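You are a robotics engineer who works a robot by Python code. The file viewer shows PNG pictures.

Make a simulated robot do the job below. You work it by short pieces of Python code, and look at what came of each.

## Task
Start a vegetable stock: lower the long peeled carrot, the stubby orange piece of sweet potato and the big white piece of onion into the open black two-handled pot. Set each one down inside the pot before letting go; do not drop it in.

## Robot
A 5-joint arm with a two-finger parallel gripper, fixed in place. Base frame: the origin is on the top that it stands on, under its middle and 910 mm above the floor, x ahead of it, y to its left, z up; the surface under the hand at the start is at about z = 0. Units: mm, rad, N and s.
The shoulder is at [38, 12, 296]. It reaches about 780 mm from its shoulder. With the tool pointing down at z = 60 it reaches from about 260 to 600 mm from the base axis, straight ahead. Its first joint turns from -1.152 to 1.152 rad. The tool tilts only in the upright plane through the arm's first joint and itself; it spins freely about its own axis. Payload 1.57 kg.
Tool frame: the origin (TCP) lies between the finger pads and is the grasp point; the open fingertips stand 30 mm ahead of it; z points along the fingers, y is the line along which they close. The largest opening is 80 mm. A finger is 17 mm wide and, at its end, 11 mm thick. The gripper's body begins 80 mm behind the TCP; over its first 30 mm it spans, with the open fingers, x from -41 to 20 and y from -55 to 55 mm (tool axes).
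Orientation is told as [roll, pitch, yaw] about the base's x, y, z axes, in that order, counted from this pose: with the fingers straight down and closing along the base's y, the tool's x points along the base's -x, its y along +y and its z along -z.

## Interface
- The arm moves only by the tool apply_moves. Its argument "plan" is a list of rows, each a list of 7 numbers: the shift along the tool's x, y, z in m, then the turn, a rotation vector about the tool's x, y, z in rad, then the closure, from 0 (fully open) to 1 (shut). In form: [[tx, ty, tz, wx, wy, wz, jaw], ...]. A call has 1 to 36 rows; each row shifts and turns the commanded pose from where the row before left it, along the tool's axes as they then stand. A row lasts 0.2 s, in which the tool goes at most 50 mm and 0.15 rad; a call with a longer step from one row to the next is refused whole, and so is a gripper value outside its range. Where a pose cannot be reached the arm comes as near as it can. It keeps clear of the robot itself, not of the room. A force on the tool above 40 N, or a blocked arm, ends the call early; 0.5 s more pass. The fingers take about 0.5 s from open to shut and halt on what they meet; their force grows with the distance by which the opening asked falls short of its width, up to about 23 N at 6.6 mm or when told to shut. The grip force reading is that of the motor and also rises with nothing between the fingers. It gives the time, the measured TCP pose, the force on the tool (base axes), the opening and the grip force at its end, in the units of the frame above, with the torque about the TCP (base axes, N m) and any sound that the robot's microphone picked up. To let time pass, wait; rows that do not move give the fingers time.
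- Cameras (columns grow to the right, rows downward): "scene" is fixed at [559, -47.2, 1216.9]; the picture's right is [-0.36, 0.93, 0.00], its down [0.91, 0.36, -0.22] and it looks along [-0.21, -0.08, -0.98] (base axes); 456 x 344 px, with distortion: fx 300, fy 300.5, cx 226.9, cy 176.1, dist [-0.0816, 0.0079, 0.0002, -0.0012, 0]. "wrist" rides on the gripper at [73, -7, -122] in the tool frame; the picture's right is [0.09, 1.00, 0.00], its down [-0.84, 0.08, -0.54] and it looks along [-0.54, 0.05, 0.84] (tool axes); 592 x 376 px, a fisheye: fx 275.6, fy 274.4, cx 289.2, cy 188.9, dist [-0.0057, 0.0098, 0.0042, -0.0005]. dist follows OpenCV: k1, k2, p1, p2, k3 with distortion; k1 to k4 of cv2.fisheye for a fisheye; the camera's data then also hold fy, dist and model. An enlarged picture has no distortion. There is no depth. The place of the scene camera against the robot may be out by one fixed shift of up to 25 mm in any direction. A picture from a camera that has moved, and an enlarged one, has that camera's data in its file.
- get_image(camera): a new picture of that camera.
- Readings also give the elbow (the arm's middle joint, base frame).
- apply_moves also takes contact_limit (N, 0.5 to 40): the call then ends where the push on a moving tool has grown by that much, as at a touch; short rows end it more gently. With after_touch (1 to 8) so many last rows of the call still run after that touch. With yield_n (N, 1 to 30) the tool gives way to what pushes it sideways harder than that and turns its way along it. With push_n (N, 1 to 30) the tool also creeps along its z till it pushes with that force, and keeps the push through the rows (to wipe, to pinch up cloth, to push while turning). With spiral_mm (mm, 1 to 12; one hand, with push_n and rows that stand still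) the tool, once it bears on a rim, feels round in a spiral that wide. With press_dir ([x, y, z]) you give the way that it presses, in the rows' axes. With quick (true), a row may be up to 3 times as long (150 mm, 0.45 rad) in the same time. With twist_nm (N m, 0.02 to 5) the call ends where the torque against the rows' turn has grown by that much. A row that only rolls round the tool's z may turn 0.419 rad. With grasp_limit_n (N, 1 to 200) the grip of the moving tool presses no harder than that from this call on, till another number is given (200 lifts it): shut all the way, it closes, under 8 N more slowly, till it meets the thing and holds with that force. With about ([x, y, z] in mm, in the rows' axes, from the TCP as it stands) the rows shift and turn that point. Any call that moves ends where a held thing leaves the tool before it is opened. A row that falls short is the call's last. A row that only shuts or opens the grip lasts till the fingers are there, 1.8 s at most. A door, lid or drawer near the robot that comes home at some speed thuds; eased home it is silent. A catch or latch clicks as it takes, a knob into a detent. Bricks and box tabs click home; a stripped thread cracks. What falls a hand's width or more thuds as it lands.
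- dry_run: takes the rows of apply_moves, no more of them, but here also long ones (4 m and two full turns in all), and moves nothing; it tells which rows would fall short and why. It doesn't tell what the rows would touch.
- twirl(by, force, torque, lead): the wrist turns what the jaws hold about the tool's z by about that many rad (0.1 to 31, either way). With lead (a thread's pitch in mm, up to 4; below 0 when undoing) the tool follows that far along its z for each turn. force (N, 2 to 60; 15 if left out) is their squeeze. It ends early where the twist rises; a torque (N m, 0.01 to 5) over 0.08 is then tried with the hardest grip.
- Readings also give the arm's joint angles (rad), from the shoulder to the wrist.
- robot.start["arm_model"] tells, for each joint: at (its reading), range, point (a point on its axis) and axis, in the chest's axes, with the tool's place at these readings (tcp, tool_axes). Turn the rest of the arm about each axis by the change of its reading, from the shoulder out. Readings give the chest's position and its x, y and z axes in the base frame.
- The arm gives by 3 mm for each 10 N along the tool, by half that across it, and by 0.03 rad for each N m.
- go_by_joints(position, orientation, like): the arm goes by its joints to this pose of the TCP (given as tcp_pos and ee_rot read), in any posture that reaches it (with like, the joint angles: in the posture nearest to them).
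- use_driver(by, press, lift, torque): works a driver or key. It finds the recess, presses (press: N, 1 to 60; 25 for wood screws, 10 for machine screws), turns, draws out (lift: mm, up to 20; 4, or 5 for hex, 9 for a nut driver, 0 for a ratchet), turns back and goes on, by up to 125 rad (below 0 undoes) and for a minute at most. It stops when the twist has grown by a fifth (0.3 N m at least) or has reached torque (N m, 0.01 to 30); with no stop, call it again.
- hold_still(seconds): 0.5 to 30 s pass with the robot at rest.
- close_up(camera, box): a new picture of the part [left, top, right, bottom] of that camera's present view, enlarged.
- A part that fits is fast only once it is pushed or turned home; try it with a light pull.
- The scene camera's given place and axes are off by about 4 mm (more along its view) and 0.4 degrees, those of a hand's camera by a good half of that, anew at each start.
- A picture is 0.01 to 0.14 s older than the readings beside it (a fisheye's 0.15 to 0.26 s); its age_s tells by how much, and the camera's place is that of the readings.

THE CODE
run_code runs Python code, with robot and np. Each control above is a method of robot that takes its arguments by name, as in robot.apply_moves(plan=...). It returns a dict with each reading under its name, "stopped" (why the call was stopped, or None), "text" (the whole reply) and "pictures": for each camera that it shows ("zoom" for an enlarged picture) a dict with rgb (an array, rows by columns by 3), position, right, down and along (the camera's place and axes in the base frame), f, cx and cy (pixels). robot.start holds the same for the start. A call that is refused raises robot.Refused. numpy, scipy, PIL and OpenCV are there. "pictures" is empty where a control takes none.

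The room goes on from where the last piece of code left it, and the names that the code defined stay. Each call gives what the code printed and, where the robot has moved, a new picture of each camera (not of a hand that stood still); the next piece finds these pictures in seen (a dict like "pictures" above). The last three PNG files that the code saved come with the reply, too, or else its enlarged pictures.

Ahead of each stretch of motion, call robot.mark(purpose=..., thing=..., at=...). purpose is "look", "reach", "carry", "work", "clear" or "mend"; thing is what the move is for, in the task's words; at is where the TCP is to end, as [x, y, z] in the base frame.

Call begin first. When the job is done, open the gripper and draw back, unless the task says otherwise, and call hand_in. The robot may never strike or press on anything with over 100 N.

Request:
begin()

```text
The code runs in /workdir/runs/start0.
clock: 0.0
tcp_pos: [423.1, 130.9, 342.0]
ee_rot: [0.001, -0.001, -0.001]
ft_force: [-1.6, -0.9, 0.2]
moment: [0.02, -0.01, 0.0]
width: 79.8
grasp_force: 0.1
joint angles: [-0.298, 0.309, 0.0, 1.265, 0.0, 1.567, 0.298]
elbow: [137.4, 41.5, 531.8]
chest position: [0.1, -0.9, 297.3]
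chest axes: [[1.0, 0.0, 0.0], [0.0, 1.0, 0.0], [0.0, 0.0, 1.0]]
at 0 s; pictures: scene, wrist
```

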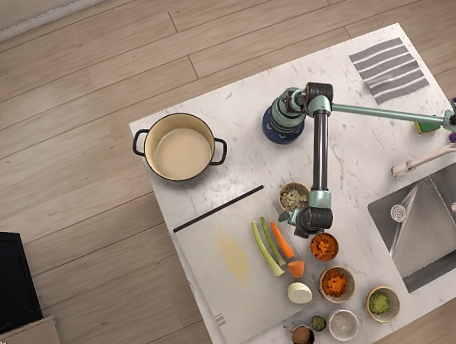

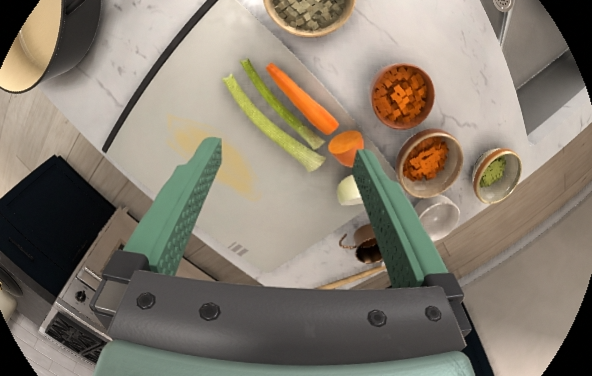

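```python
import json
s=robot.start
for k,v in s.items():
    if k!='pictures': print(k,v)
for c,p in s['pictures'].items():
    print(c,{k:v for k,v in p.items() if k!='rgb'})
z1=robot.close_up(camera='scene',box=[235,200,335,320])
print({k:v for k,v in z1['pictures']['zoom'].items() if k!='rgb'}, z1['pictures']['zoom']['rgb'].shape)
z2=robot.close_up(camera='scene',box=[120,95,240,195])
z3=robot.close_up(camera='wrist',box=[215,40,415,220])
print({k:v for k,v in z3['pictures']['zoom'].items() if k!='rgb'}, z3['pictures']['zoom']['rgb'].shape)
```

```text
stopped None
text clock: 0.0
tcp_pos: [423.1, 130.9, 342.0]
ee_rot: [0.001, -0.001, -0.001]
ft_force: [-1.6, -0.9, 0.2]
moment: [0.02, -0.01, 0.0]
width: 79.8
grasp_force: 0.1
joint angles: [-0.298, 0.309, 0.0, 1.265, 0.0, 1.567, 0.298]
elbow: [137.4, 41.5, 531.8]
chest position: [0.1, -0.9, 297.3]
chest axes: [[1.0, 0.0, 0.0], [0.0, 1.0, 0.0], [0.0, 0.0, 1.0]]
clock 0.0
tcp_pos [423.1, 130.9, 342.0]
ee_rot [0.001, -0.001, -0.001]
ft_force [-1.6, -0.9, 0.2]
moment [0.02, -0.01, 0.0]
width 79.8
grasp_force 0.1
joint angles [-0.298, 0.309, 0.0, 1.265, 0.0, 1.567, 0.298]
elbow [137.4, 41.5, 531.8]
chest position [0.1, -0.9, 297.3]
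chest axes [[1.0, 0.0, 0.0], [0.0, 1.0, 0.0], [0.0, 0.0, 1.0]]
arm_model {'at': [-0.29828, 0.30805, 0.0, 1.26571, 0.0, 1.56765, 0.29828], 'range': [[-1.11701, 1.11701], [-1.46608, 2.05949], [0.0, 0.0], [0.03491, 2.56563], [0.0, 0.0], [-1.8675, 2.16421], [-3.00197, 3.00197]], 'point': [[0.0, 0.0, -106.0], [38.2, 11.8, 0.0], [60.6, 18.6, 73.7], [134.6, 41.4, 238.3], [227.2, 69.9, 261.8], [423.7, 130.3, 261.2], [423.8, 130.3, 201.2]], 'axis': [[0.0, 0.0, -1.0], [-0.2939, 0.9558, 0.0], [0.0, 0.0, 0.0], [-0.2939, 0.9558, 0.0], [0.0, 0.0, 0.0], [-0.2939, 0.9558, 0.0], [0.0001, 0.0, -1.0]], 'slides': [False, False, False, False, False, False, False], 'tcp': [423.8, 130.3, 46.2], 'tool_axes': [[-1.0, -0.0001, -0.0001], [-0.0001, 1.0, 0.0], [0.0001, 0.0, -1.0]]}
scene {'position': array([ 559. ,  -47.2, 1216.9]), 'right': array([-0.3646,  0.9312,  0.    ]), 'down': array([ 0.9082,  0.3556, -0.2209]), 'along': array([-0.2057, -0.0805, -0.9753]), 'f': 300.0, 'cx': 226.9, 'cy': 176.1, 'fy': 300.5, 'dist': array([-0.0816,  0.0079,  0.0002, -0.0012,  0.    ]), 'model': 'radial', 'age_s': 0.035}
wrist {'position': array([350.1, 124.5, 462.9]), 'right': array([-9.140e-02,  9.958e-01,  5.000e-04]), 'down': array([0.8367, 0.0765, 0.5422]), 'along': array([ 0.5399,  0.05  , -0.8403]), 'f': 275.6, 'cx': 289.2, 'cy': 188.9, 'fy': 274.4, 'dist': array([-0.0057,  0.0098,  0.0042, -0.0005]), 'model': 'fisheye', 'age_s': 0.209}
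{'position': array([ 559. ,  -47.2, 1216.9]), 'right': array([-0.3646,  0.9312,  0.    ]), 'down': array([ 0.9082,  0.3556, -0.2209]), 'along': array([-0.2057, -0.0805, -0.9753]), 'f': 836.9, 'cx': 60.9, 'cy': -66.7, 'age_s': 0.035} (347, 456, 3)
{'position': array([350.1, 124.5, 462.9]), 'right': array([-9.140e-02,  9.958e-01,  5.000e-04]), 'down': array([0.8367, 0.0765, 0.5422]), 'along': array([ 0.5399,  0.05  , -0.8403]), 'f': 688.3, 'cx': 211.9, 'cy': 479.5, 'age_s': 0.209} (592, 592, 3)
at 0 s; pictures: 002_zoom.png, 003_zoom.png, 004_zoom.png
```

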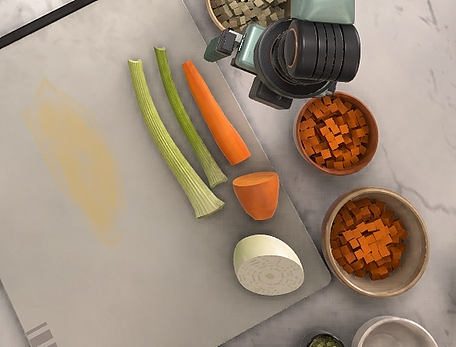

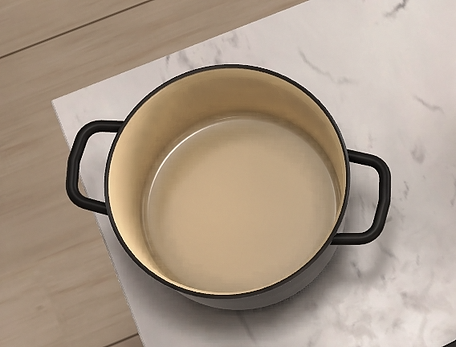

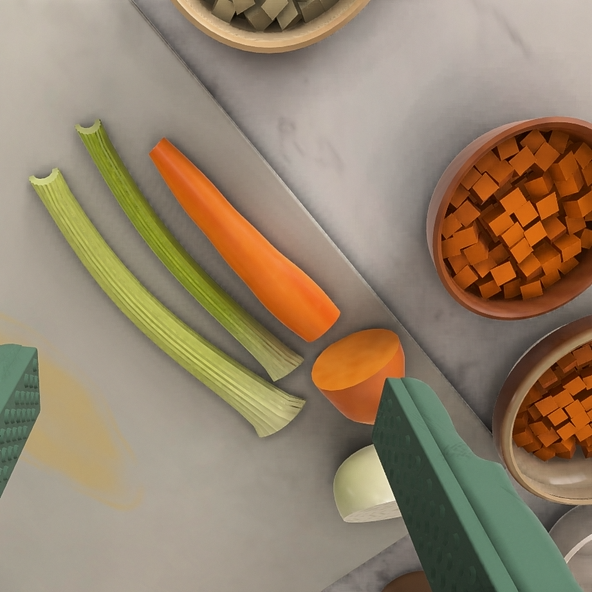

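```python
from PIL import Image
import cv2
from scipy.spatial.transform import Rotation as Rot
def ray(p,u,v):
    if p.get('model')=='fisheye':
        K=np.array([[p['f'],0,p['cx']],[0,p['fy'],p['cy']],[0,0,1.]])
        x,y=cv2.fisheye.undistortPoints(np.array([[[u,v]]],float),K,np.array(p['dist'],float))[0,0]
    elif p.get('model')=='radial':
        K=np.array([[p['f'],0,p['cx']],[0,p['fy'],p['cy']],[0,0,1.]])
        x,y=cv2.undistortPoints(np.array([[[u,v]]],float),K,np.array(p['dist'],float))[0,0]
    else:
        x=(u-p['cx'])/p['f']; y=(v-p['cy'])/p.get('fy',p['f'])
    d=x*np.array(p['right'])+y*np.array(p['down'])+np.array(p['along'])
    return np.array(p['position'],float), d/np.linalg.norm(d)
def onz(p,u,v,z):
    o,d=ray(p,u,v); return o+d*(z-o[2])/d[2]
def tri(*obs):
    A=np.zeros((3,3));b=np.zeros(3);rs=[]
    for p,u,v in obs:
        o,d=ray(p,u,v);M=np.eye(3)-np.outer(d,d);A+=M;b+=M@o;rs.append((o,M))
    X=np.linalg.solve(A,b)
    return X.round(1),[round(float(np.linalg.norm(M@(X-o))),1) for o,M in rs]
def proj(p,X):
    X=np.atleast_2d(np.array(X,float))-np.array(p['position'])
    c=np.stack([X@np.array(p['right']),X@np.array(p['down']),X@np.array(p['along'])],1)
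    if p.get('model')=='fisheye':
        K=np.array([[p['f'],0,p['cx']],[0,p['fy'],p['cy']],[0,0,1.]])
        return cv2.fisheye.projectPoints(c[None],np.zeros(3),np.zeros(3),K,np.array(p['dist'],float))[0][0]
    if p.get('model')=='radial':
        K=np.array([[p['f'],0,p['cx']],[0,p['fy'],p['cy']],[0,0,1.]])
        return cv2.projectPoints(c,np.zeros(3),np.zeros(3),K,np.array(p['dist'],float))[0][:,0]
    return np.stack([p['cx']+p['f']*c[:,0]/c[:,2],p['cy']+p['f']*c[:,1]/c[:,2]],1)
def save(p,name,s=2):
    im=Image.fromarray(np.array(p['rgb']).astype(np.uint8)); im=im.resize((int(im.width*s),int(im.height*s)),Image.LANCZOS); im.save(name)
Z1=z1['pictures']['zoom'];Z2=z2['pictures']['zoom'];Z3=z3['pictures']['zoom']
Z4=robot.close_up(camera='scene',box=[262,253,338,310])['pictures']['zoom']
Z5=robot.close_up(camera='scene',box=[242,212,318,269])['pictures']['zoom']
Z6=robot.close_up(camera='wrist',box=[0,0,130,110])['pictures']['zoom']
save(Z4,'a.png');save(Z5,'b.png');save(Z6,'c.png',1.5)
print('carrot tip',tri((Z1,187,62),(Z3,157,146)))
print('carrot end',tri((Z1,241,161),(Z3,326,330)))
print('cel tip',tri((Z1,160,48),(Z3,89,127)),tri((Z1,135,61),(Z3,44,177)))
print('cel end',tri((Z1,211,188),(Z3,273,381)),tri((Z1,227,179),(Z3,304,359)),tri((Z1,196,218),(Z3,260,437)))
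print('sp',tri((Z1,233,182),(Z3,312,375)),tri((Z1,278,175),(Z3,401,340)))
```

```text
carrot tip (array([411.5,  94.3, -20.4]), [1.3, 1.3])
carrot end (array([ 5.154e+02,  2.140e+02, -2.000e-01]), [6.4, 6.4])
cel tip (array([405.6,  50.6, -27.9]), [0.8, 0.8]) (array([437.3,  22.2, -22.5]), [0.5, 0.5])
cel end (array([565.7, 187.5, -19. ]), [3.9, 3.9]) (array([545.7, 206.3, -18.5]), [5.5, 5.5]) (array([611.5, 181.7, -13.1]), [5.4, 5.4])
sp (array([546.6, 209.6,   8. ]), [5.1, 5.1]) (array([514. , 264.3,  13.2]), [5.8, 5.8])
at 0 s; pictures: a.png, b.png, c.png
```

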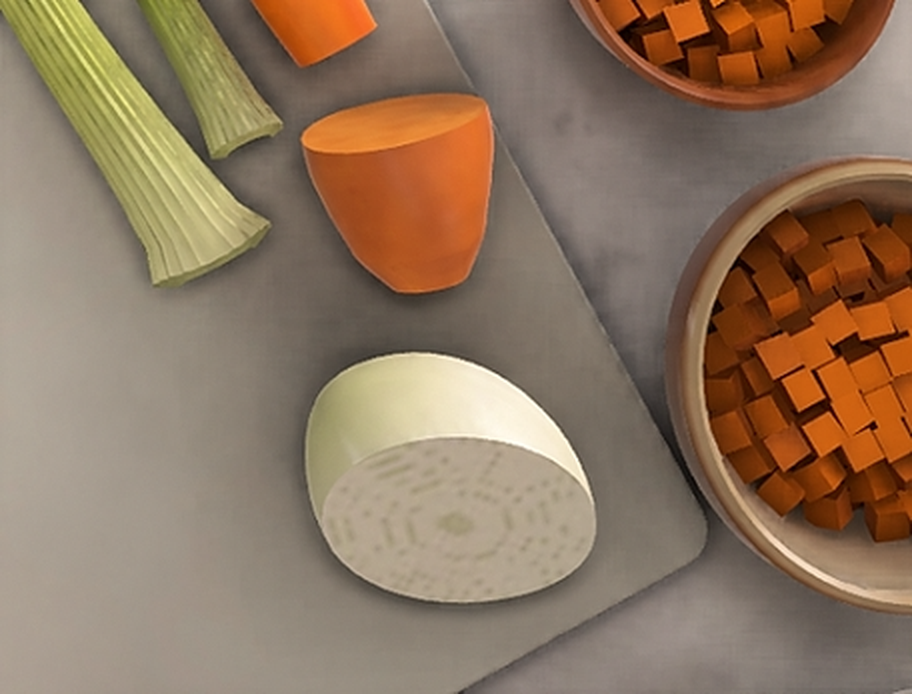

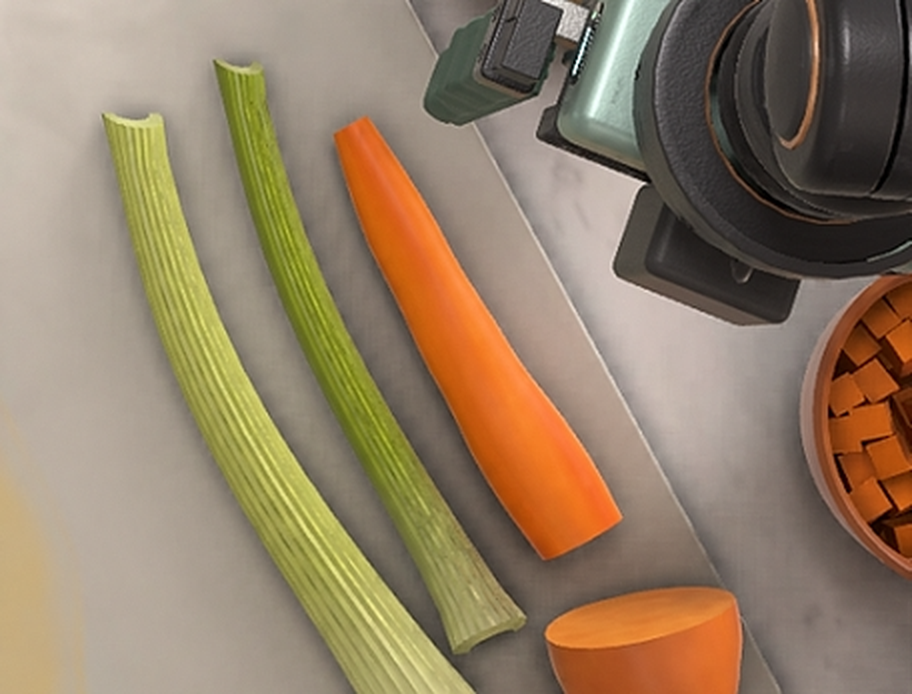

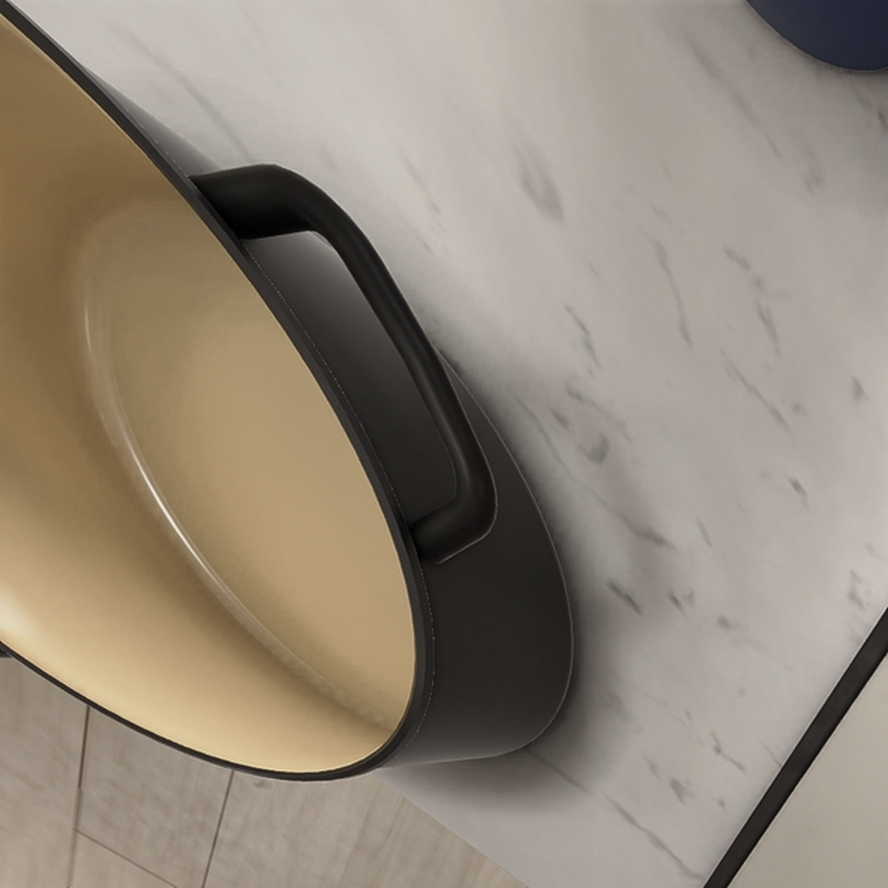

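```python
Z7=robot.close_up(camera='scene',box=[245,80,335,150])['pictures']['zoom']
Z8=robot.close_up(camera='scene',box=[160,170,390,344])['pictures']['zoom']
Z9=robot.close_up(camera='wrist',box=[90,0,400,300])['pictures']['zoom']
save(Z7,'a.png');save(Z8,'b.png');save(Z9,'c.png',1.5)
print(proj(Z7,[[0,0,0],[0,0,190],[38,12,297]])*2)
print(proj(Z5,[[423,131-40,312],[423,131-51,312]])*2)
```

```text
[[388.49455704 450.00633   ]
 [480.57075111 258.21527795]
 [545.8057328  224.29238178]]
[[521.75235916  73.93905944]
 [480.90998967  58.12076983]]
at 0 s; pictures: a.png, b.png, c.png
```

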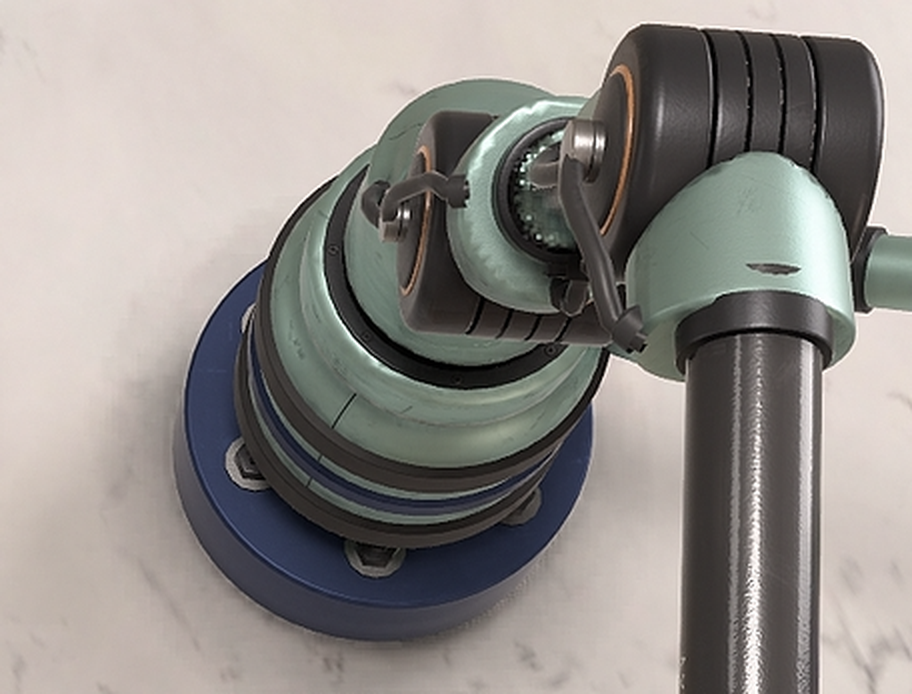

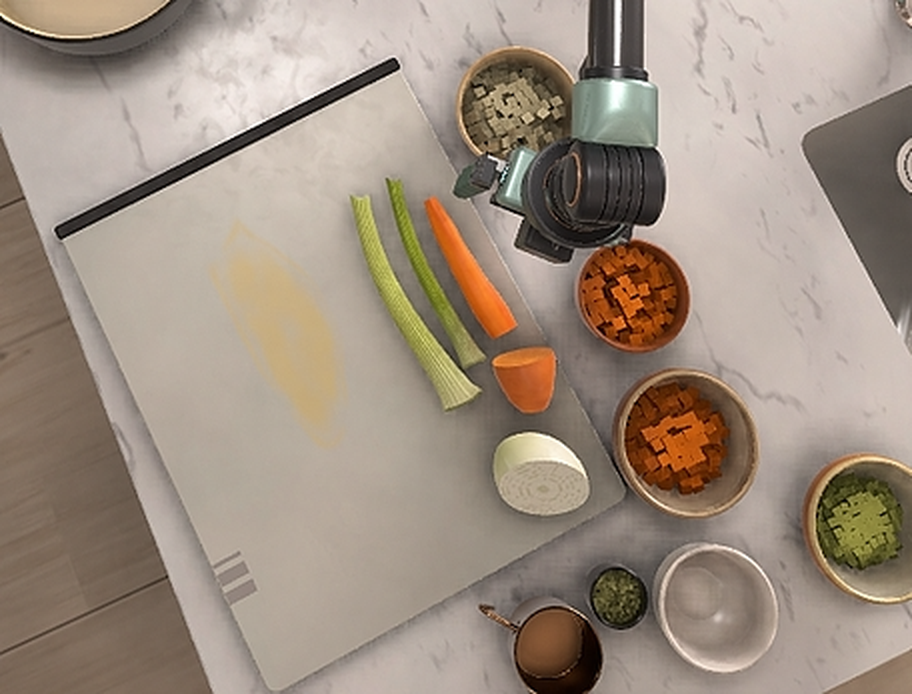

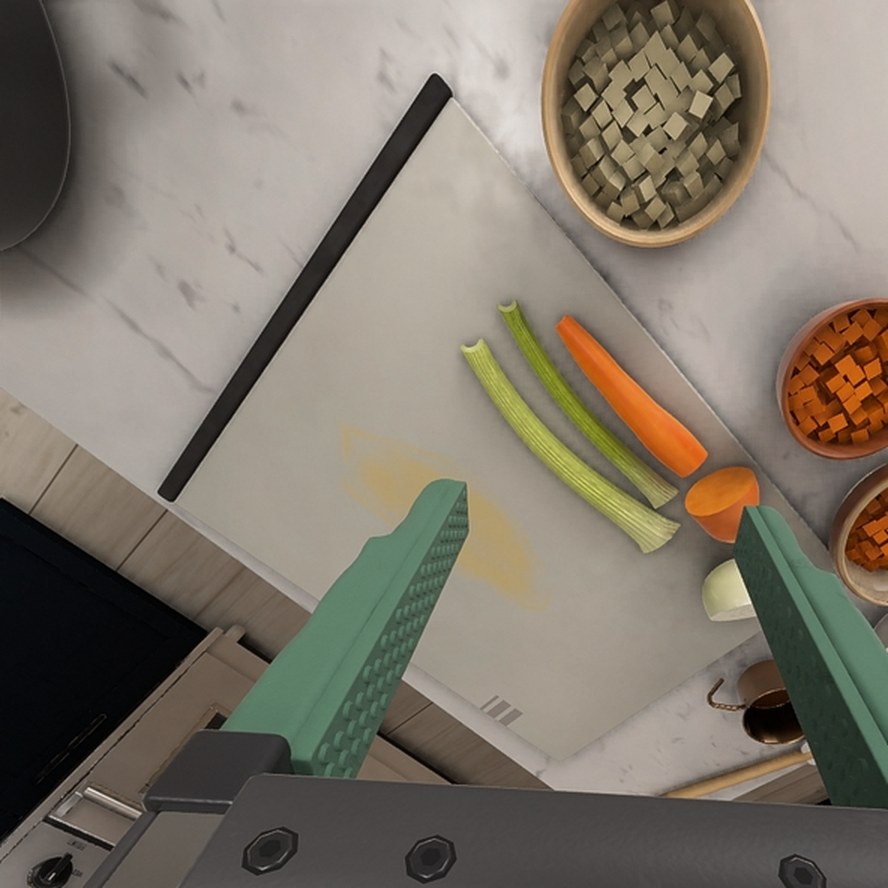

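```python
def ortho(p,x0,x1,y0,y1,z,s=1.0):
    xs=np.arange(x0,x1,1/s);ys=np.arange(y0,y1,1/s)
    Y,X=np.meshgrid(ys,xs)
    P=np.stack([X.ravel(),Y.ravel(),np.full(X.size,z)],1)
    uv=proj(p,P).reshape(X.shape+(2,)).astype(np.float32)
    return cv2.remap(np.array(p['rgb']).astype(np.uint8),uv[...,0],uv[...,1],cv2.INTER_CUBIC)
def grid(im,x0,x1,y0,y1,s,st=50):
    im=im.copy()
    for x in range(int(np.ceil(x0/st))*st,int(x1),st):
        r=int((x-x0)*s);o=im.copy();cv2.line(o,(0,r),(im.shape[1],r),(0,0,255),1);im=cv2.addWeighted(o,.35,im,.65,0);cv2.putText(im,str(x),(2,r-2),0,0.4,(0,0,255),1)
    for y in range(int(np.ceil(y0/st))*st,int(y1),st):
        c=int((y-y0)*s);o=im.copy();cv2.line(o,(c,0),(c,im.shape[0]),(0,0,255),1);im=cv2.addWeighted(o,.35,im,.65,0);cv2.putText(im,str(y),(c+2,12),0,0.4,(0,0,255),1)
    return im
Z10=robot.close_up(camera='scene',box=[170,140,320,255])['pictures']['zoom']
B=(100,720,-330,330)
Image.fromarray(grid(ortho(Z8,*B,0,1.4),*B,1.4)).save('a.png')
Image.fromarray(grid(ortho(Z9,*B,0,1.4),*B,1.4)).save('b.png')
Image.fromarray(grid(ortho(Z10,*B,0,1.4),*B,1.4)).save('c.png')
```

```text
at 0 s; pictures: a.png, b.png, c.png
```

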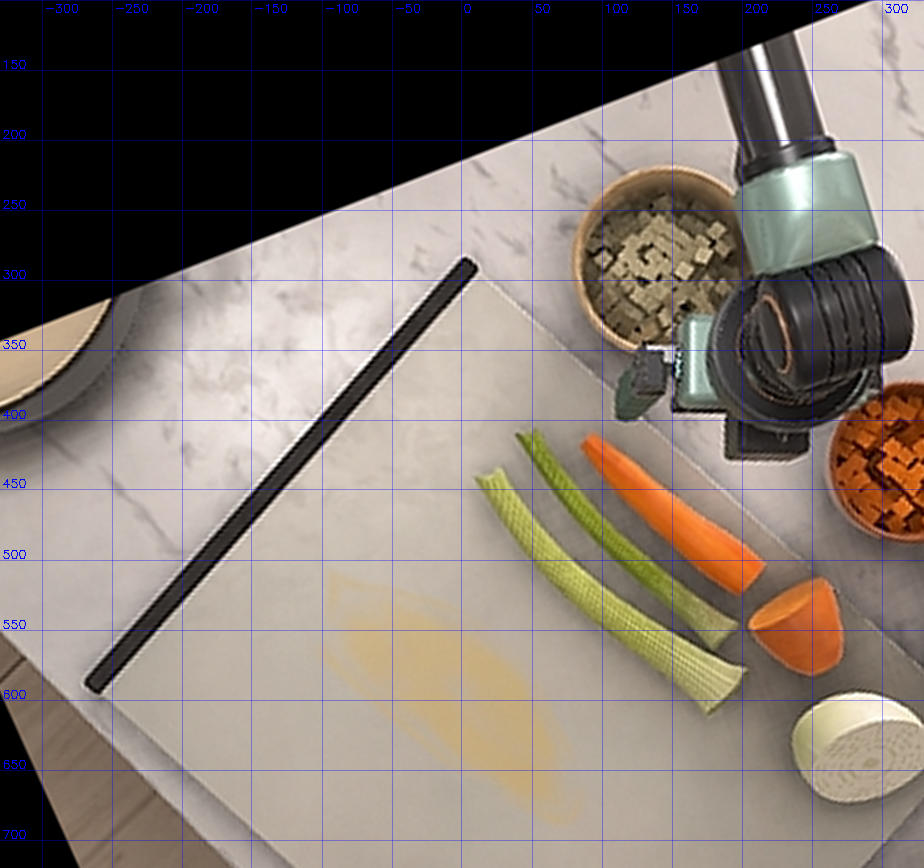

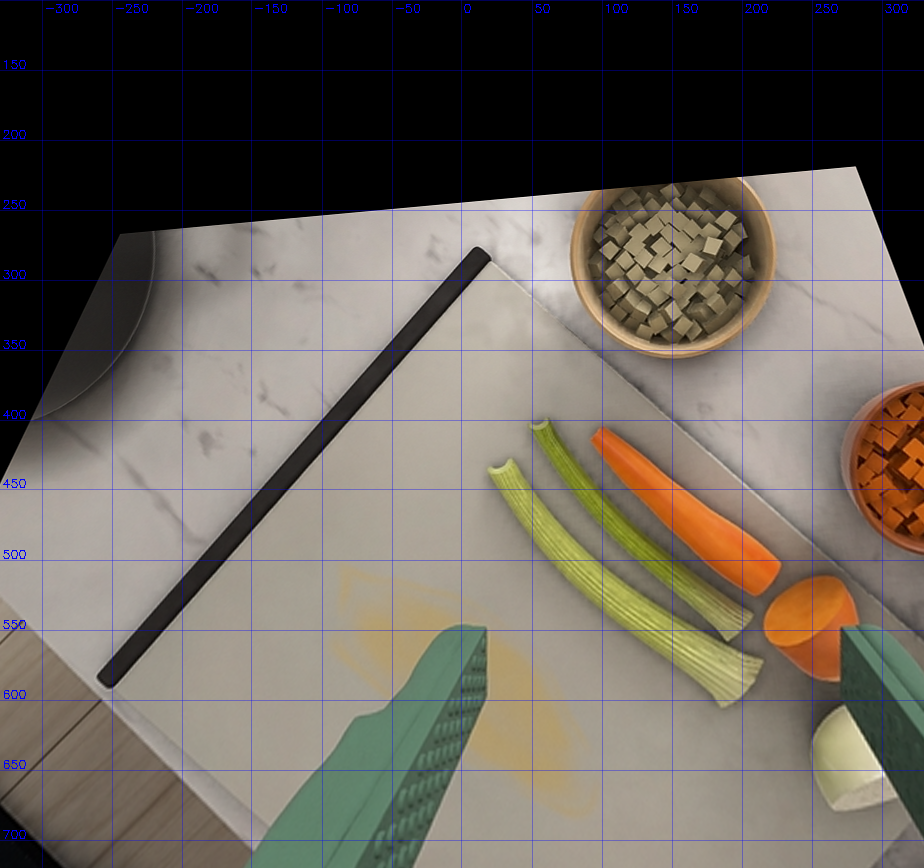

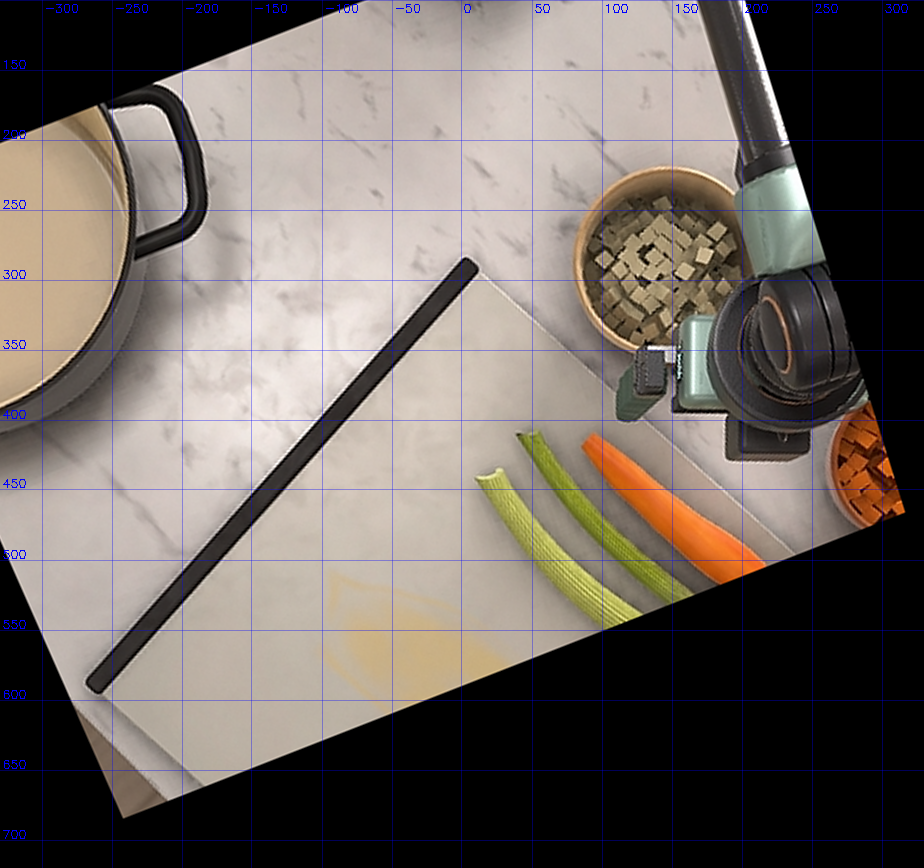

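```python
from scipy.optimize import least_squares
SH=np.array([-7.,9.,0.])
def sh(p):
    q=dict(p);q['position']=np.array(p['position'])+SH;return q
rim_s=[(105,185),(228,65),(350,178),(228,298),(141,99),(313,96),(314,262),(142,266)]
# refine on dark rim: outer edge
img=np.array(Z2['rgb']).astype(float).mean(2)
from scipy.ndimage import map_coordinates
pts=[]
for a in np.deg2rad(np.arange(0,360,10)):
    r=np.arange(105,132,.25);u=227.5+r*np.cos(a);v=181.5+r*np.sin(a)*0.955
    g=map_coordinates(img,[v,u],order=1)
    i=np.argmax(g<70)
    pts.append((u[i],v[i]))
rim_w=np.array([(0,14),(100,98),(187,190),(300,345),(370,470),(410,590),(414,670),(385,745),(300,771),(150,733),(10,645)])/1.5
def res(x):
    r=[np.linalg.norm(onz(sh(Z2),u,v,x[2])[:2]-x[:2])-x[3] for u,v in pts]
    r+=[np.linalg.norm(onz(Z6,u,v,x[2])[:2]-x[:2])-x[3] for u,v in rim_w]
    return r
o=least_squares(res,[280,-330,130,115]);print(o.x,np.round(o.fun,1))
print('handle',tri((sh(Z2),349,157),(Z6,215/1.5,205/1.5)),tri((sh(Z2),334,239),(Z6,415/1.5,545/1.5)))
for u,v in [(143,205),(240,115),(338,200)]: print(onz(sh(Z2),u,v,10))
for u,v in [(575,640),(540,510),(530,745),(470,390)]: print(onz(Z6,u/1.5,v/1.5,8), np.linalg.norm(onz(Z6,u/1.5,v/1.5,8)[:2]-o.x[:2]))
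print('carrot')
for a,b in zip([(334,135),(367,116),(547,559),(621,518)],[(150,153),(165,138),(311,343),(340,314)]):
    print(tri((sh(Z5),a[0]/2,a[1]/2),(Z3,*b)), onz(Z3,*b,15).round(1), onz(sh(Z5),a[0]/2,a[1]/2,15).round(1))
for a,b in [((397,62),(442,83)),((57,233),(166,498)),((238,222),(341,425)),((240,551),(497,696)),((257,590),(523,713))]:
    print(tri((sh(Z8),a[0]/2,a[1]/2),(Z9,b[0]/1.5,b[1]/1.5)))
Z11=robot.close_up(camera='wrist',box=[295,115,395,215])['pictures']['zoom']
save(Z11,'a.png',1.5)
```

```text
[ 276.26854166 -344.71165757  115.31755314  134.2323985 ] [-0.2  0.1 -0.1 -0.1 -0.5 -0.2 -0.3 -0.3 -0.6 -0.4 -0.3 -0.2 -0.4 -0.3
 -0.3 -0.5 -0.1 -0.  -0.1 -0.5  0.3 -0.3 -0.2  0.   0.2  0.2  0.2  0.2
  0.4  0.1  0.3  0.1 -0.1  0.  -0.2  0.  -2.8 -0.   1.2  0.8  1.3  0.5
 -0.5  1.1  0.4  2.8 -0.6]
handle (array([ 202.1, -226.5,  112.7]), [0.4, 0.4]) (array([ 297.8, -206.1,  112.8]), [0.7, 0.7])
[ 318.66503333 -455.8207227    10.        ]
[ 167.49449883 -391.52302802   10.        ]
[ 225.66793262 -235.83975858   10.        ]
[ 324.03497674 -220.39540214    8.        ] 133.17718905666777
[ 258.70421919 -214.82556085    8.        ] 131.0683163317241
[ 393.66060245 -283.12921568    8.        ] 132.56429793091678
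[ 211.02266223 -232.69371504    8.        ] 129.63427104863302
carrot
(array([412.9,  93.4,   8.8]), [0.4, 0.4]) [411.8  93.5  15. ] [413.8  93.1  15. ]
(array([403.4, 101.8,  11.6]), [0.0, 0.0]) [403. 102.  15.] [403.8 101.3  15. ]
(array([518.6, 205.6,  19.8]), [2.1, 2.1]) [520.6 208.7  15. ] [518.4 204.4  15. ]
(array([497.3, 223. ,  18.7]), [0.8, 0.8]) [498.6 224.6  15. ] [497.1 222.9  15. ]
(array([281.3,  16.1,   5. ]), [0.2, 0.2])
(array([ 585.5, -253.9,    2.8]), [1.9, 1.9])
(array([503.9, -81.7,   7.1]), [0.3, 0.3])
(array([802.8,  40.5,   4.9]), [1.8, 1.8])
(array([830.5,  69.7,   1.8]), [2.0, 2.0])
at 0 s; pictures: a.png
```

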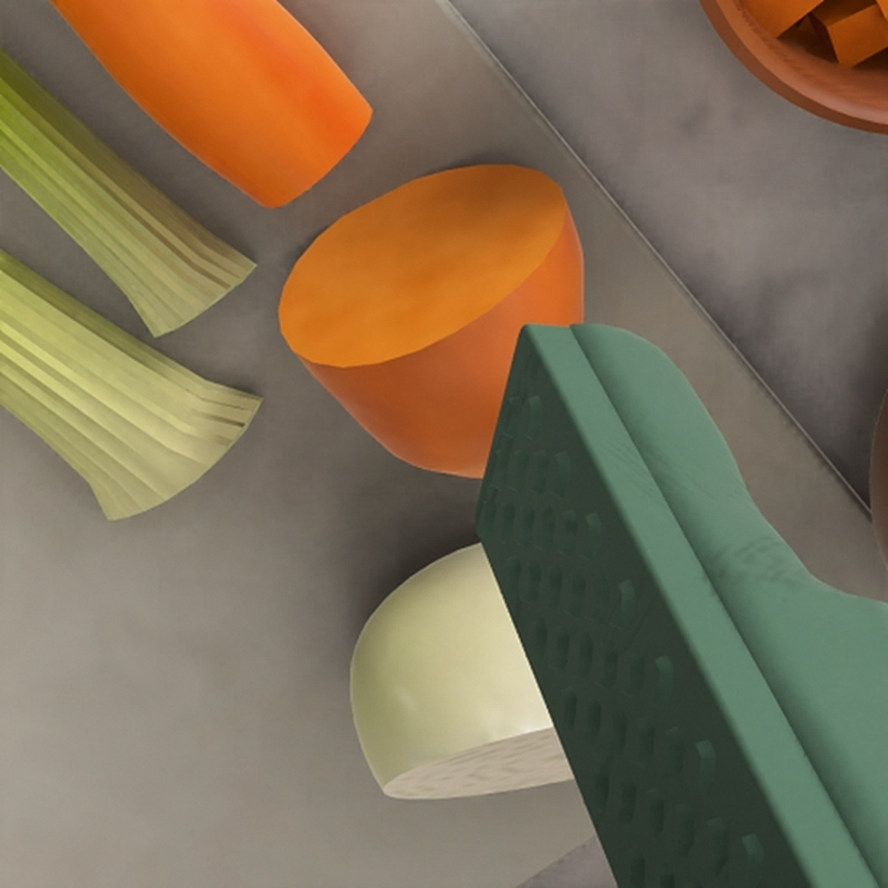

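```python
R0=np.diag([-1.,1,-1])
def Rof(q):
    az=np.arctan2(q[1],q[0])
    return Rot.from_euler('z',az).as_matrix()@Rot.from_euler('y',-q[3]).as_matrix()@R0@Rot.from_euler('z',q[4]).as_matrix()
def Rmeas(r): return Rot.from_euler('xyz',r['ee_rot']).as_matrix()@R0
def spin(x,y,yaw): return np.arctan2(y,x)-yaw
# state q = x,y,z,tilt,spin,jaw
Q=np.array([423.5,130.6,342.5,0,0.298,0.])
def rows_of(qs,q0=None):
    a=Q if q0 is None else q0; rows=[]
    for b in qs:
        Ra,Rb=Rof(a),Rof(b)
        rows.append([*map(float,Ra.T@(b[:3]-a[:3])/1000),*map(float,Rot.from_matrix(Ra.T@Rb).as_rotvec()),float(np.clip(b[5],0,1))]);a=b
    return rows
def path(wps,step=42,rstep=0.13,blend=50,q0=None,ramp=2.0):
    W=[np.array(Q if q0 is None else q0,float)]+[np.array(w,float) for w in wps]
    D=[W[0]]
    def line(a,b):
        for t in np.linspace(0,1,60)[1:]: D.append(a+(b-a)*t)
    for i in range(1,len(W)-1):
        l0=np.linalg.norm(W[i][:3]-W[i-1][:3]);l1=np.linalg.norm(W[i+1][:3]-W[i][:3])
        a=W[i]+(W[i-1]-W[i])*min(.5,blend/max(l0,1e-6));b=W[i]+(W[i+1]-W[i])*min(.5,blend/max(l1,1e-6))
        line(D[-1],a)
        for t in np.linspace(0,1,60)[1:]: D.append((1-t)**2*a+2*t*(1-t)*W[i]+t*t*b)
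    line(D[-1],W[-1]);D=np.array(D)
    Rs=[Rof(d) for d in D]
    c=[0]
    for i in range(1,len(D)):
        c.append(c[-1]+1e-9+max(np.linalg.norm(D[i,:3]-D[i-1,:3])/step,Rot.from_matrix(Rs[i-1].T@Rs[i]).magnitude()/rstep))
    c=np.array(c);n=int(np.ceil(c[-1]+ramp))
    t=np.arange(n)+.5;v=np.minimum(1,np.minimum(t,n-t)/ramp);s=np.cumsum(v)/v.sum()*c[-1]
    return np.stack([np.interp(s,c,D[:,k]) for k in range(6)],1)
def run(qs,**kw):
    global Q,last
    r=robot.apply_moves(plan=rows_of(qs),**kw);last=r
    Q=np.array(qs[-1],float)
    print(len(qs),'rows; cmd',Q.round(3));print(r['text'])
    return r
g=[462,160,185,0,spin(462,160,0.862),0]
qs=path([g]);print(robot.dry_run(plan=rows_of(qs))['text'])
robot.mark(purpose='reach',thing='long peeled carrot',at=[468,167,37])
r=run(qs)
```

```text
every row is in reach
9 rows; cmd [462.    160.    185.      0.     -0.529   0.   ]
clock: 2.3
tcp_pos: [461.9, 161.0, 185.0]
ee_rot: [0.002, 0.001, 0.862]
ft_force: [0.5, 0.6, -0.2]
moment: [-0.01, 0.02, -0.04]
width: 79.8
grasp_force: 0.1
joint angles: [-0.333, 0.585, 0.0, 1.395, 0.0, 1.164, -0.529]
elbow: [189.8, 69.1, 500.6]
joints allow a turn about the tool's z of: [3.491, -2.443]
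chest position: [0.1, -0.9, 297.3]
chest axes: [[1.0, 0.0, 0.0], [0.0, 1.0, 0.0], [0.0, 0.0, 1.0]]
at 2 s; pictures: scene, wrist
```

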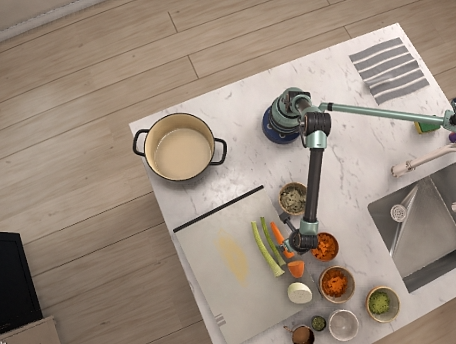

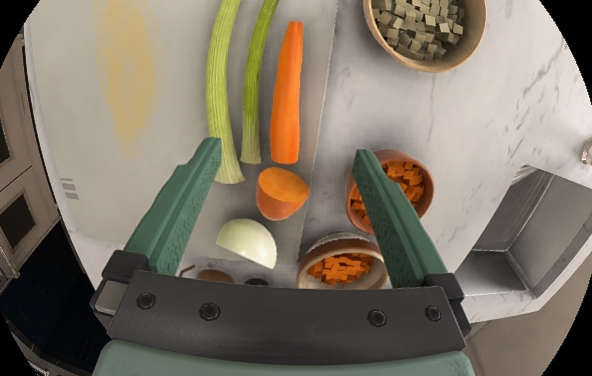

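```python
W1=robot.close_up(camera='wrist',box=[190,0,370,190])['pictures']['zoom']
W2=robot.close_up(camera='wrist',box=[205,155,325,275])['pictures']['zoom']
save(W1,'a.png',1.5);save(W2,'b.png',1.5)
B=(380,600,60,290)
Image.fromarray(grid(ortho(W1,*B,17,4),*B,4,20)).save('c.png')
```

```text
at 2 s; pictures: a.png, b.png, c.png
```

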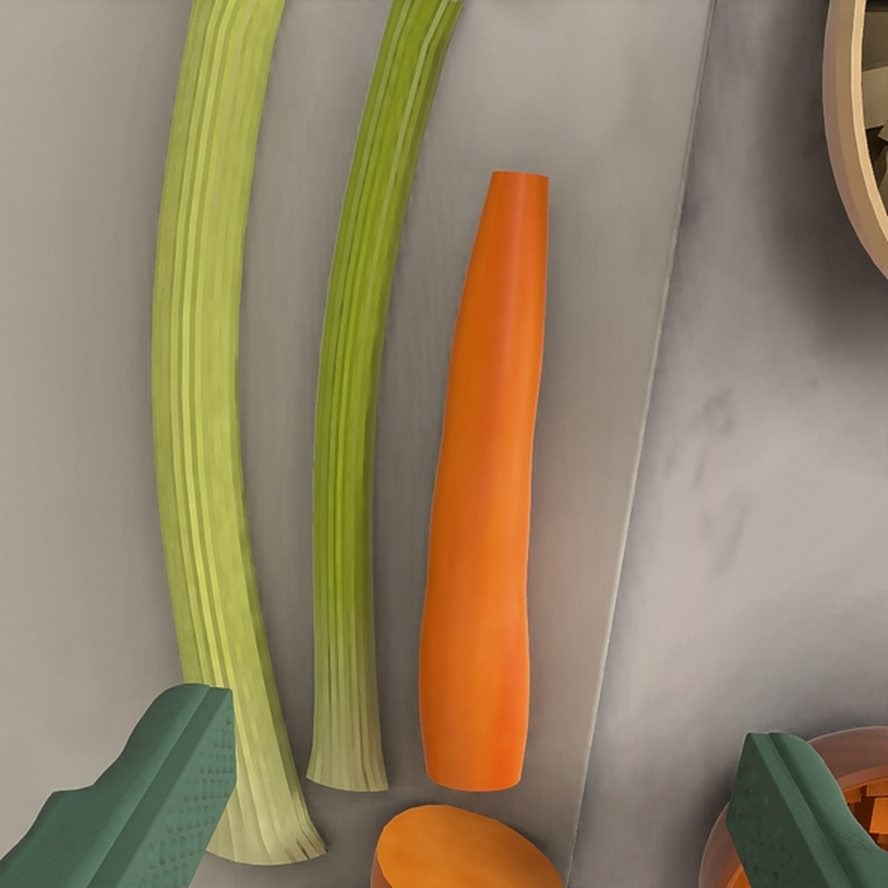

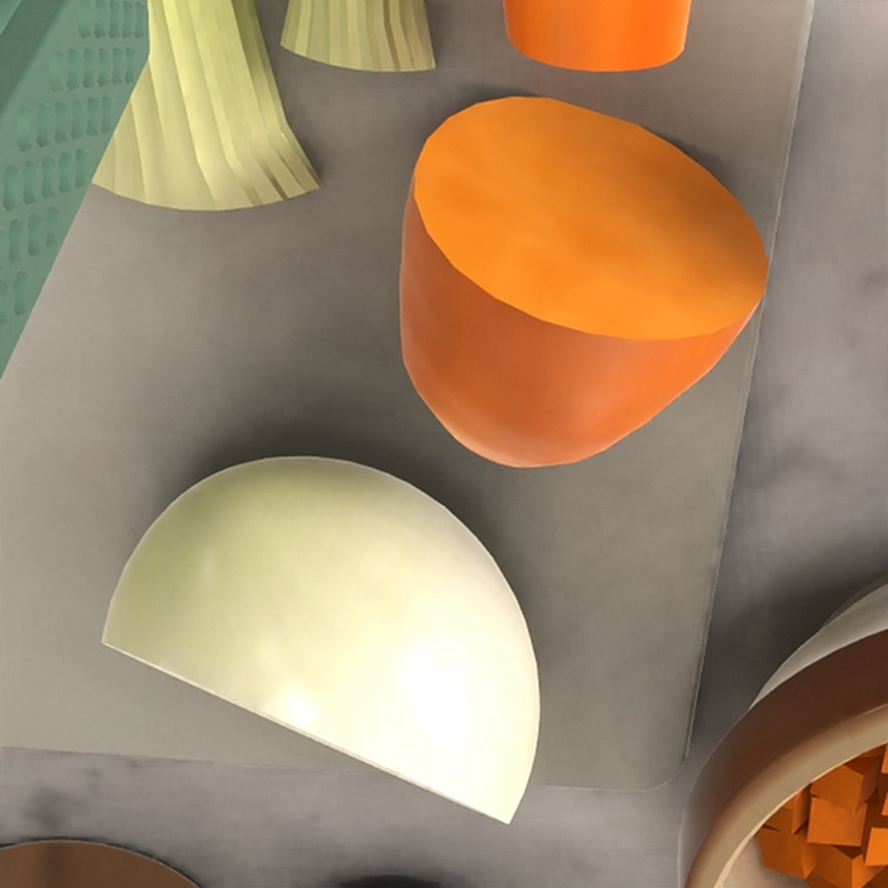

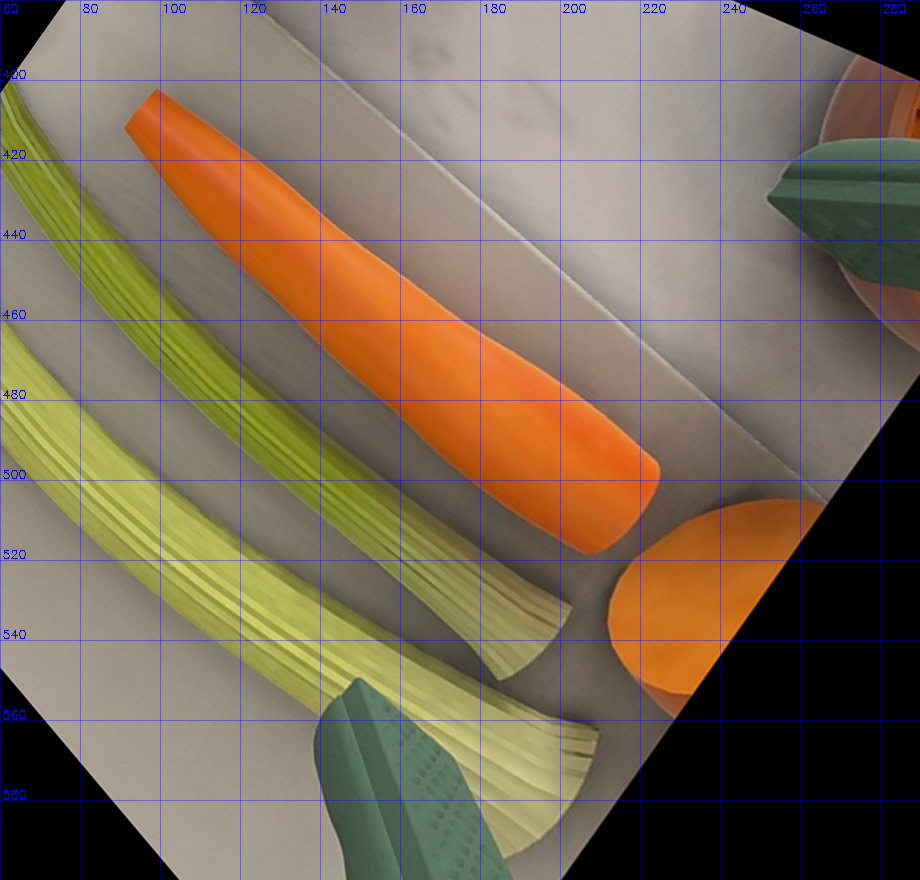

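```python
Rm=Rmeas(last);Pm=np.array(last['tcp_pos'])
def tool_pt(p,u,v,zt,r=None):
    r=r or last;Rm=Rmeas(r);Pm=np.array(r['tcp_pos'])
    o,d=ray(p,u,v);o=Rm.T@(o-Pm);d=Rm.T@d;return (o+d*(zt-o[2])/d[2]).round(1)
for u,v in [(231,689),(234,785),(750,733),(728,822),(185,684),(795,737)]: print(tool_pt(W1,u/1.5,v/1.5,30))
print('carrot in tool')
for u,v in [(492,172),(549,177),(447,400),(538,400),(434,500),(531,500),(427,580),(527,580),(420,670),(530,670),(428,778),(520,778),(374,500),(376,400),(375,580)]: print((u,v),tool_pt(W1,u/1.5,v/1.5,185-17))
print(tri((W1,492/1.5,172/1.5),(Z3,150,153)),tri((W1,549/1.5,177/1.5),(Z3,165,138)))
print('cel',tri((W2,281/1.5,46/1.5),(Z11,156/1.5,337/1.5)),tri((W2,435/1.5,68/1.5),(Z11,256/1.5,265/1.5)),tri((W2,320/1.5,186/1.5),(Z11,262/1.5,399/1.5)))
for a,z in [((214,159),10),((283,125),10),((270,225),12)]: print(onz(sh(Z4),a[0]/2,a[1]/2,z))
# onion cut plane from edge-on view
o,d1=ray(W2,102/1.5,642/1.5);_,d2=ray(W2,509/1.5,824/1.5)
n=np.cross(d1,d2);n/=np.linalg.norm(n);n*=np.sign(n[2]);print('n',n)
def onpl(p,u,v):
    a,d=ray(p,u,v);return a+d*((o-a)@n)/(d@n)
face=[(322,515),(335,480),(380,449),(450,436),(520,447),(575,478),(596,522),(580,565),(530,594),(465,603),(400,591),(345,560)]
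F=np.array([onpl(sh(Z4),u/2,v/2) for u,v in face]);print(F.round(1),F.mean(0),np.linalg.norm(F-F.mean(0),axis=1).round(1))
```

```text
[ 10.4 -42.   30. ]
[ -6.4 -42.3  30. ]
[10.7 40.2 30. ]
[-5.7 40.2 30. ]
[ 10.6 -49.1  30. ]
[10.6 47.5 30. ]
carrot in tool
(492, 172) [ 85.3  -8.1 168. ]
(549, 177) [ 85.6   5.2 168. ]
(447, 400) [ 36.3 -15.1 168. ]
(538, 400) [ 38.5   8.2 168. ]
(434, 500) [ 11.4 -16.9 168. ]
(531, 500) [ 13.9   9.3 168. ]
(427, 580) [-10.3 -17.5 168. ]
(527, 580) [ -7.7  10.6 168. ]
(420, 670) [-37.1 -18.  168. ]
(530, 670) [-34.   14.5 168. ]
(428, 778) [-72.5 -13.4 168. ]
(520, 778) [-69.8  15.4 168. ]
(374, 500) [  9.9 -33.  168. ]
(376, 400) [ 34.6 -33.3 168. ]
(375, 580) [-11.7 -32.1 168. ]
(array([412.2,  92. ,  10. ]), [1.2, 1.2]) (array([402.3, 100.8,  18. ]), [1.4, 1.4])
cel (array([556.1, 189. ,   4. ]), [0.1, 0.1]) (array([537.6, 208.5,   2.6]), [0.3, 0.3]) (array([569.5, 215.1,   3.1]), [0.1, 0.1])
[557.34881665 187.37218717  10.        ]
[538.49300665 205.40755393  10.        ]
[570.52227952 211.34985896  12.        ]
n [0.65496701 0.24689238 0.71418651]
[[647.8 249.   43.6]
 [635.5 246.5  55.9]
 [620.8 254.1  66.7]
 [608.9 272.1  71.4]
 [604.1 294.5  68. ]
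 [607.1 316.6  57.7]
 [618.  331.5  42.5]
 [633.2 335.5  27.2]
 [648.3 326.4  16.5]
 [658.9 308.6  12.9]
 [662.8 286.6  16.9]
 [659.4 264.2  27.8]] [633.72825172 290.4815401   42.24348057] [43.8 46.1 45.7 42.5 39.4 40.4 44.  47.5 46.6 42.7 38.7 39.5]
at 2 s; pictures: none, as the robot has not moved
```

```python
j=1-37/80
g=[468.9,167.3,68,0,spin(468.9,167.3,0.865),j]
qs=path([g]);qs[:,5]=np.minimum(j,np.linspace(0,1,len(qs)+1)[1:]*j*1.6)
r=run(qs)
W3=robot.close_up(camera='wrist',box=[200,60,380,240])['pictures']['zoom'];r3=last
save(W3,'a.png',1.5)
```

```text
5 rows; cmd [468.9   167.3    68.      0.     -0.522   0.538]
clock: 3.9
tcp_pos: [468.9, 167.3, 67.9]
ee_rot: [-0.002, -0.003, 0.864]
ft_force: [-0.4, 0.8, 0.1]
moment: [-0.01, 0.04, 0.0]
width: 36.1
grasp_force: 0.1
joint angles: [-0.342, 0.826, 0.0, 1.419, 0.0, 0.895, -0.52]
elbow: [232.2, 80.7, 452.2]
joints allow a turn about the tool's z of: [3.491, -2.443]
chest position: [0.1, -0.9, 297.3]
chest axes: [[1.0, 0.0, 0.0], [0.0, 1.0, 0.0], [0.0, 0.0, 1.0]]
at 4 s; pictures: scene, wrist, a.png
```

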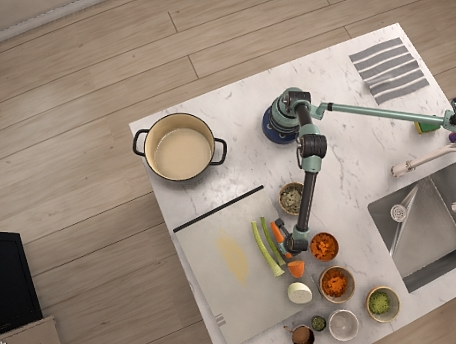

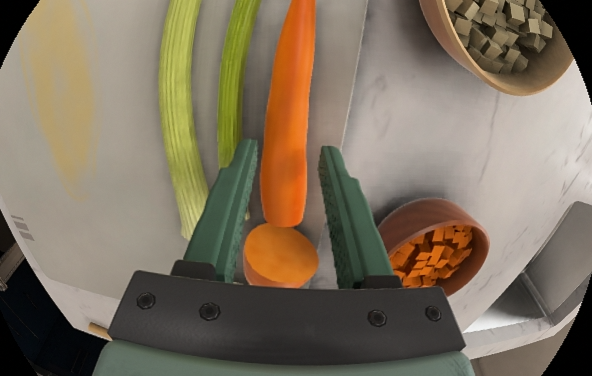

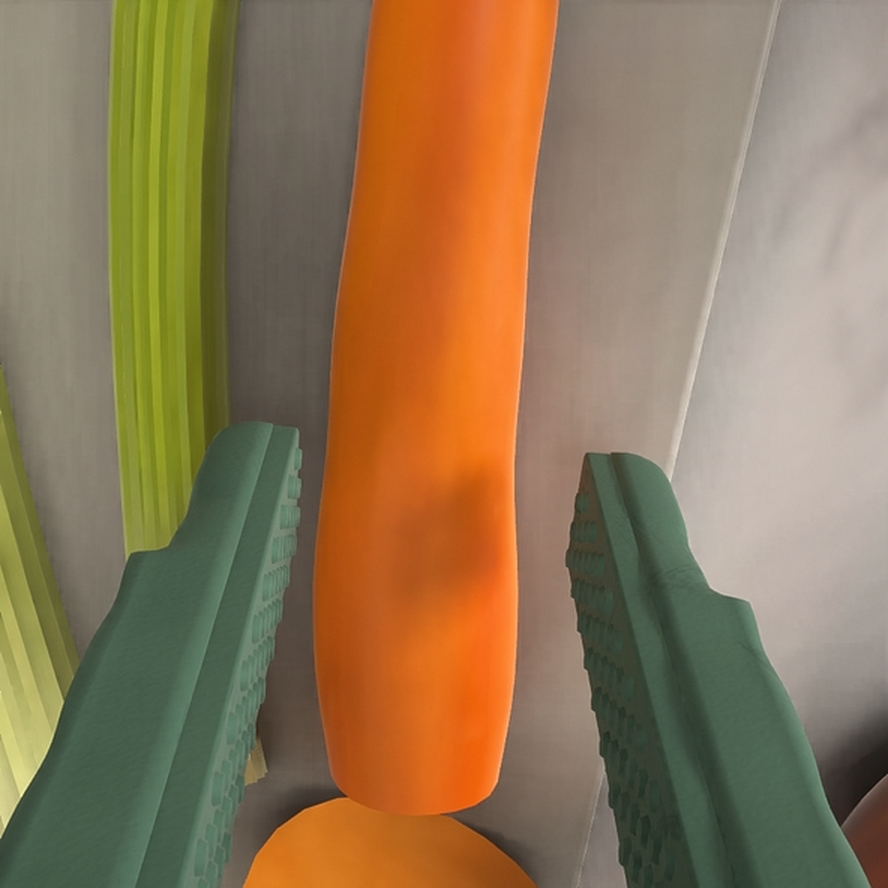

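```python
for u,v in [(298,428),(586,453),(232,423)]: print(tool_pt(W3,u/1.5,v/1.5,30))
for u,v in [(337,300),(526,300),(329,400),(520,400),(324,470),(515,470),(229,300),(229,400)]: print((u,v),tool_pt(W3,u/1.5,v/1.5,68-17))
# board edge height from the plane through the edge in two views
def plane(p,a,b):
    o,d1=ray(p,*a);_,d2=ray(p,*b);n=np.cross(d1,d2);n/=np.linalg.norm(n);return n,n@o
PL=[plane(W3,(779/1.5,2/1.5),(674/1.5,470/1.5)),plane(W1,(712/1.5,2/1.5),(572/1.5,860/1.5)),plane(Z3,(131,0),(390,312)),plane(sh(Z5),(500/2,175/2),(700/2,545/2))]
for z in [-5,0,3,6,10]:
    print(z,[round((c-n_[0]*450-n_[2]*z)/n_[1],1) for n_,c in PL])
print('carrot end top',tri((W3,415/1.5,814/1.5),(W1,474/1.5,791/1.5)))
```

```text
[ 10.1 -20.3  30. ]
[10.  18.1 30. ]
[ 10. -29.  30.]
(337, 300) [ 21.1 -17.1  51. ]
(526, 300) [23.5  9.6 51. ]
(329, 400) [  6.1 -17.7  51. ]
(520, 400) [ 8.6 10.6 51. ]
(324, 470) [ -5.3 -18.   51. ]
(515, 470) [-2.7 11.3 51. ]
(229, 300) [ 19.7 -32.4  51. ]
(229, 400) [  4.7 -32.5  51. ]
-5 [np.float64(208.1), np.float64(208.2), np.float64(206.1), np.float64(204.5)]
0 [np.float64(206.1), np.float64(207.1), np.float64(206.4), np.float64(203.1)]
3 [np.float64(205.0), np.float64(206.3), np.float64(206.6), np.float64(202.2)]
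6 [np.float64(203.8), np.float64(205.6), np.float64(206.8), np.float64(201.3)]
10 [np.float64(202.3), np.float64(204.7), np.float64(207.1), np.float64(200.1)]
carrot end top (array([504.2, 210.6,  36.9]), [0.9, 0.9])
at 4 s; pictures: none, as the robot has not moved
```

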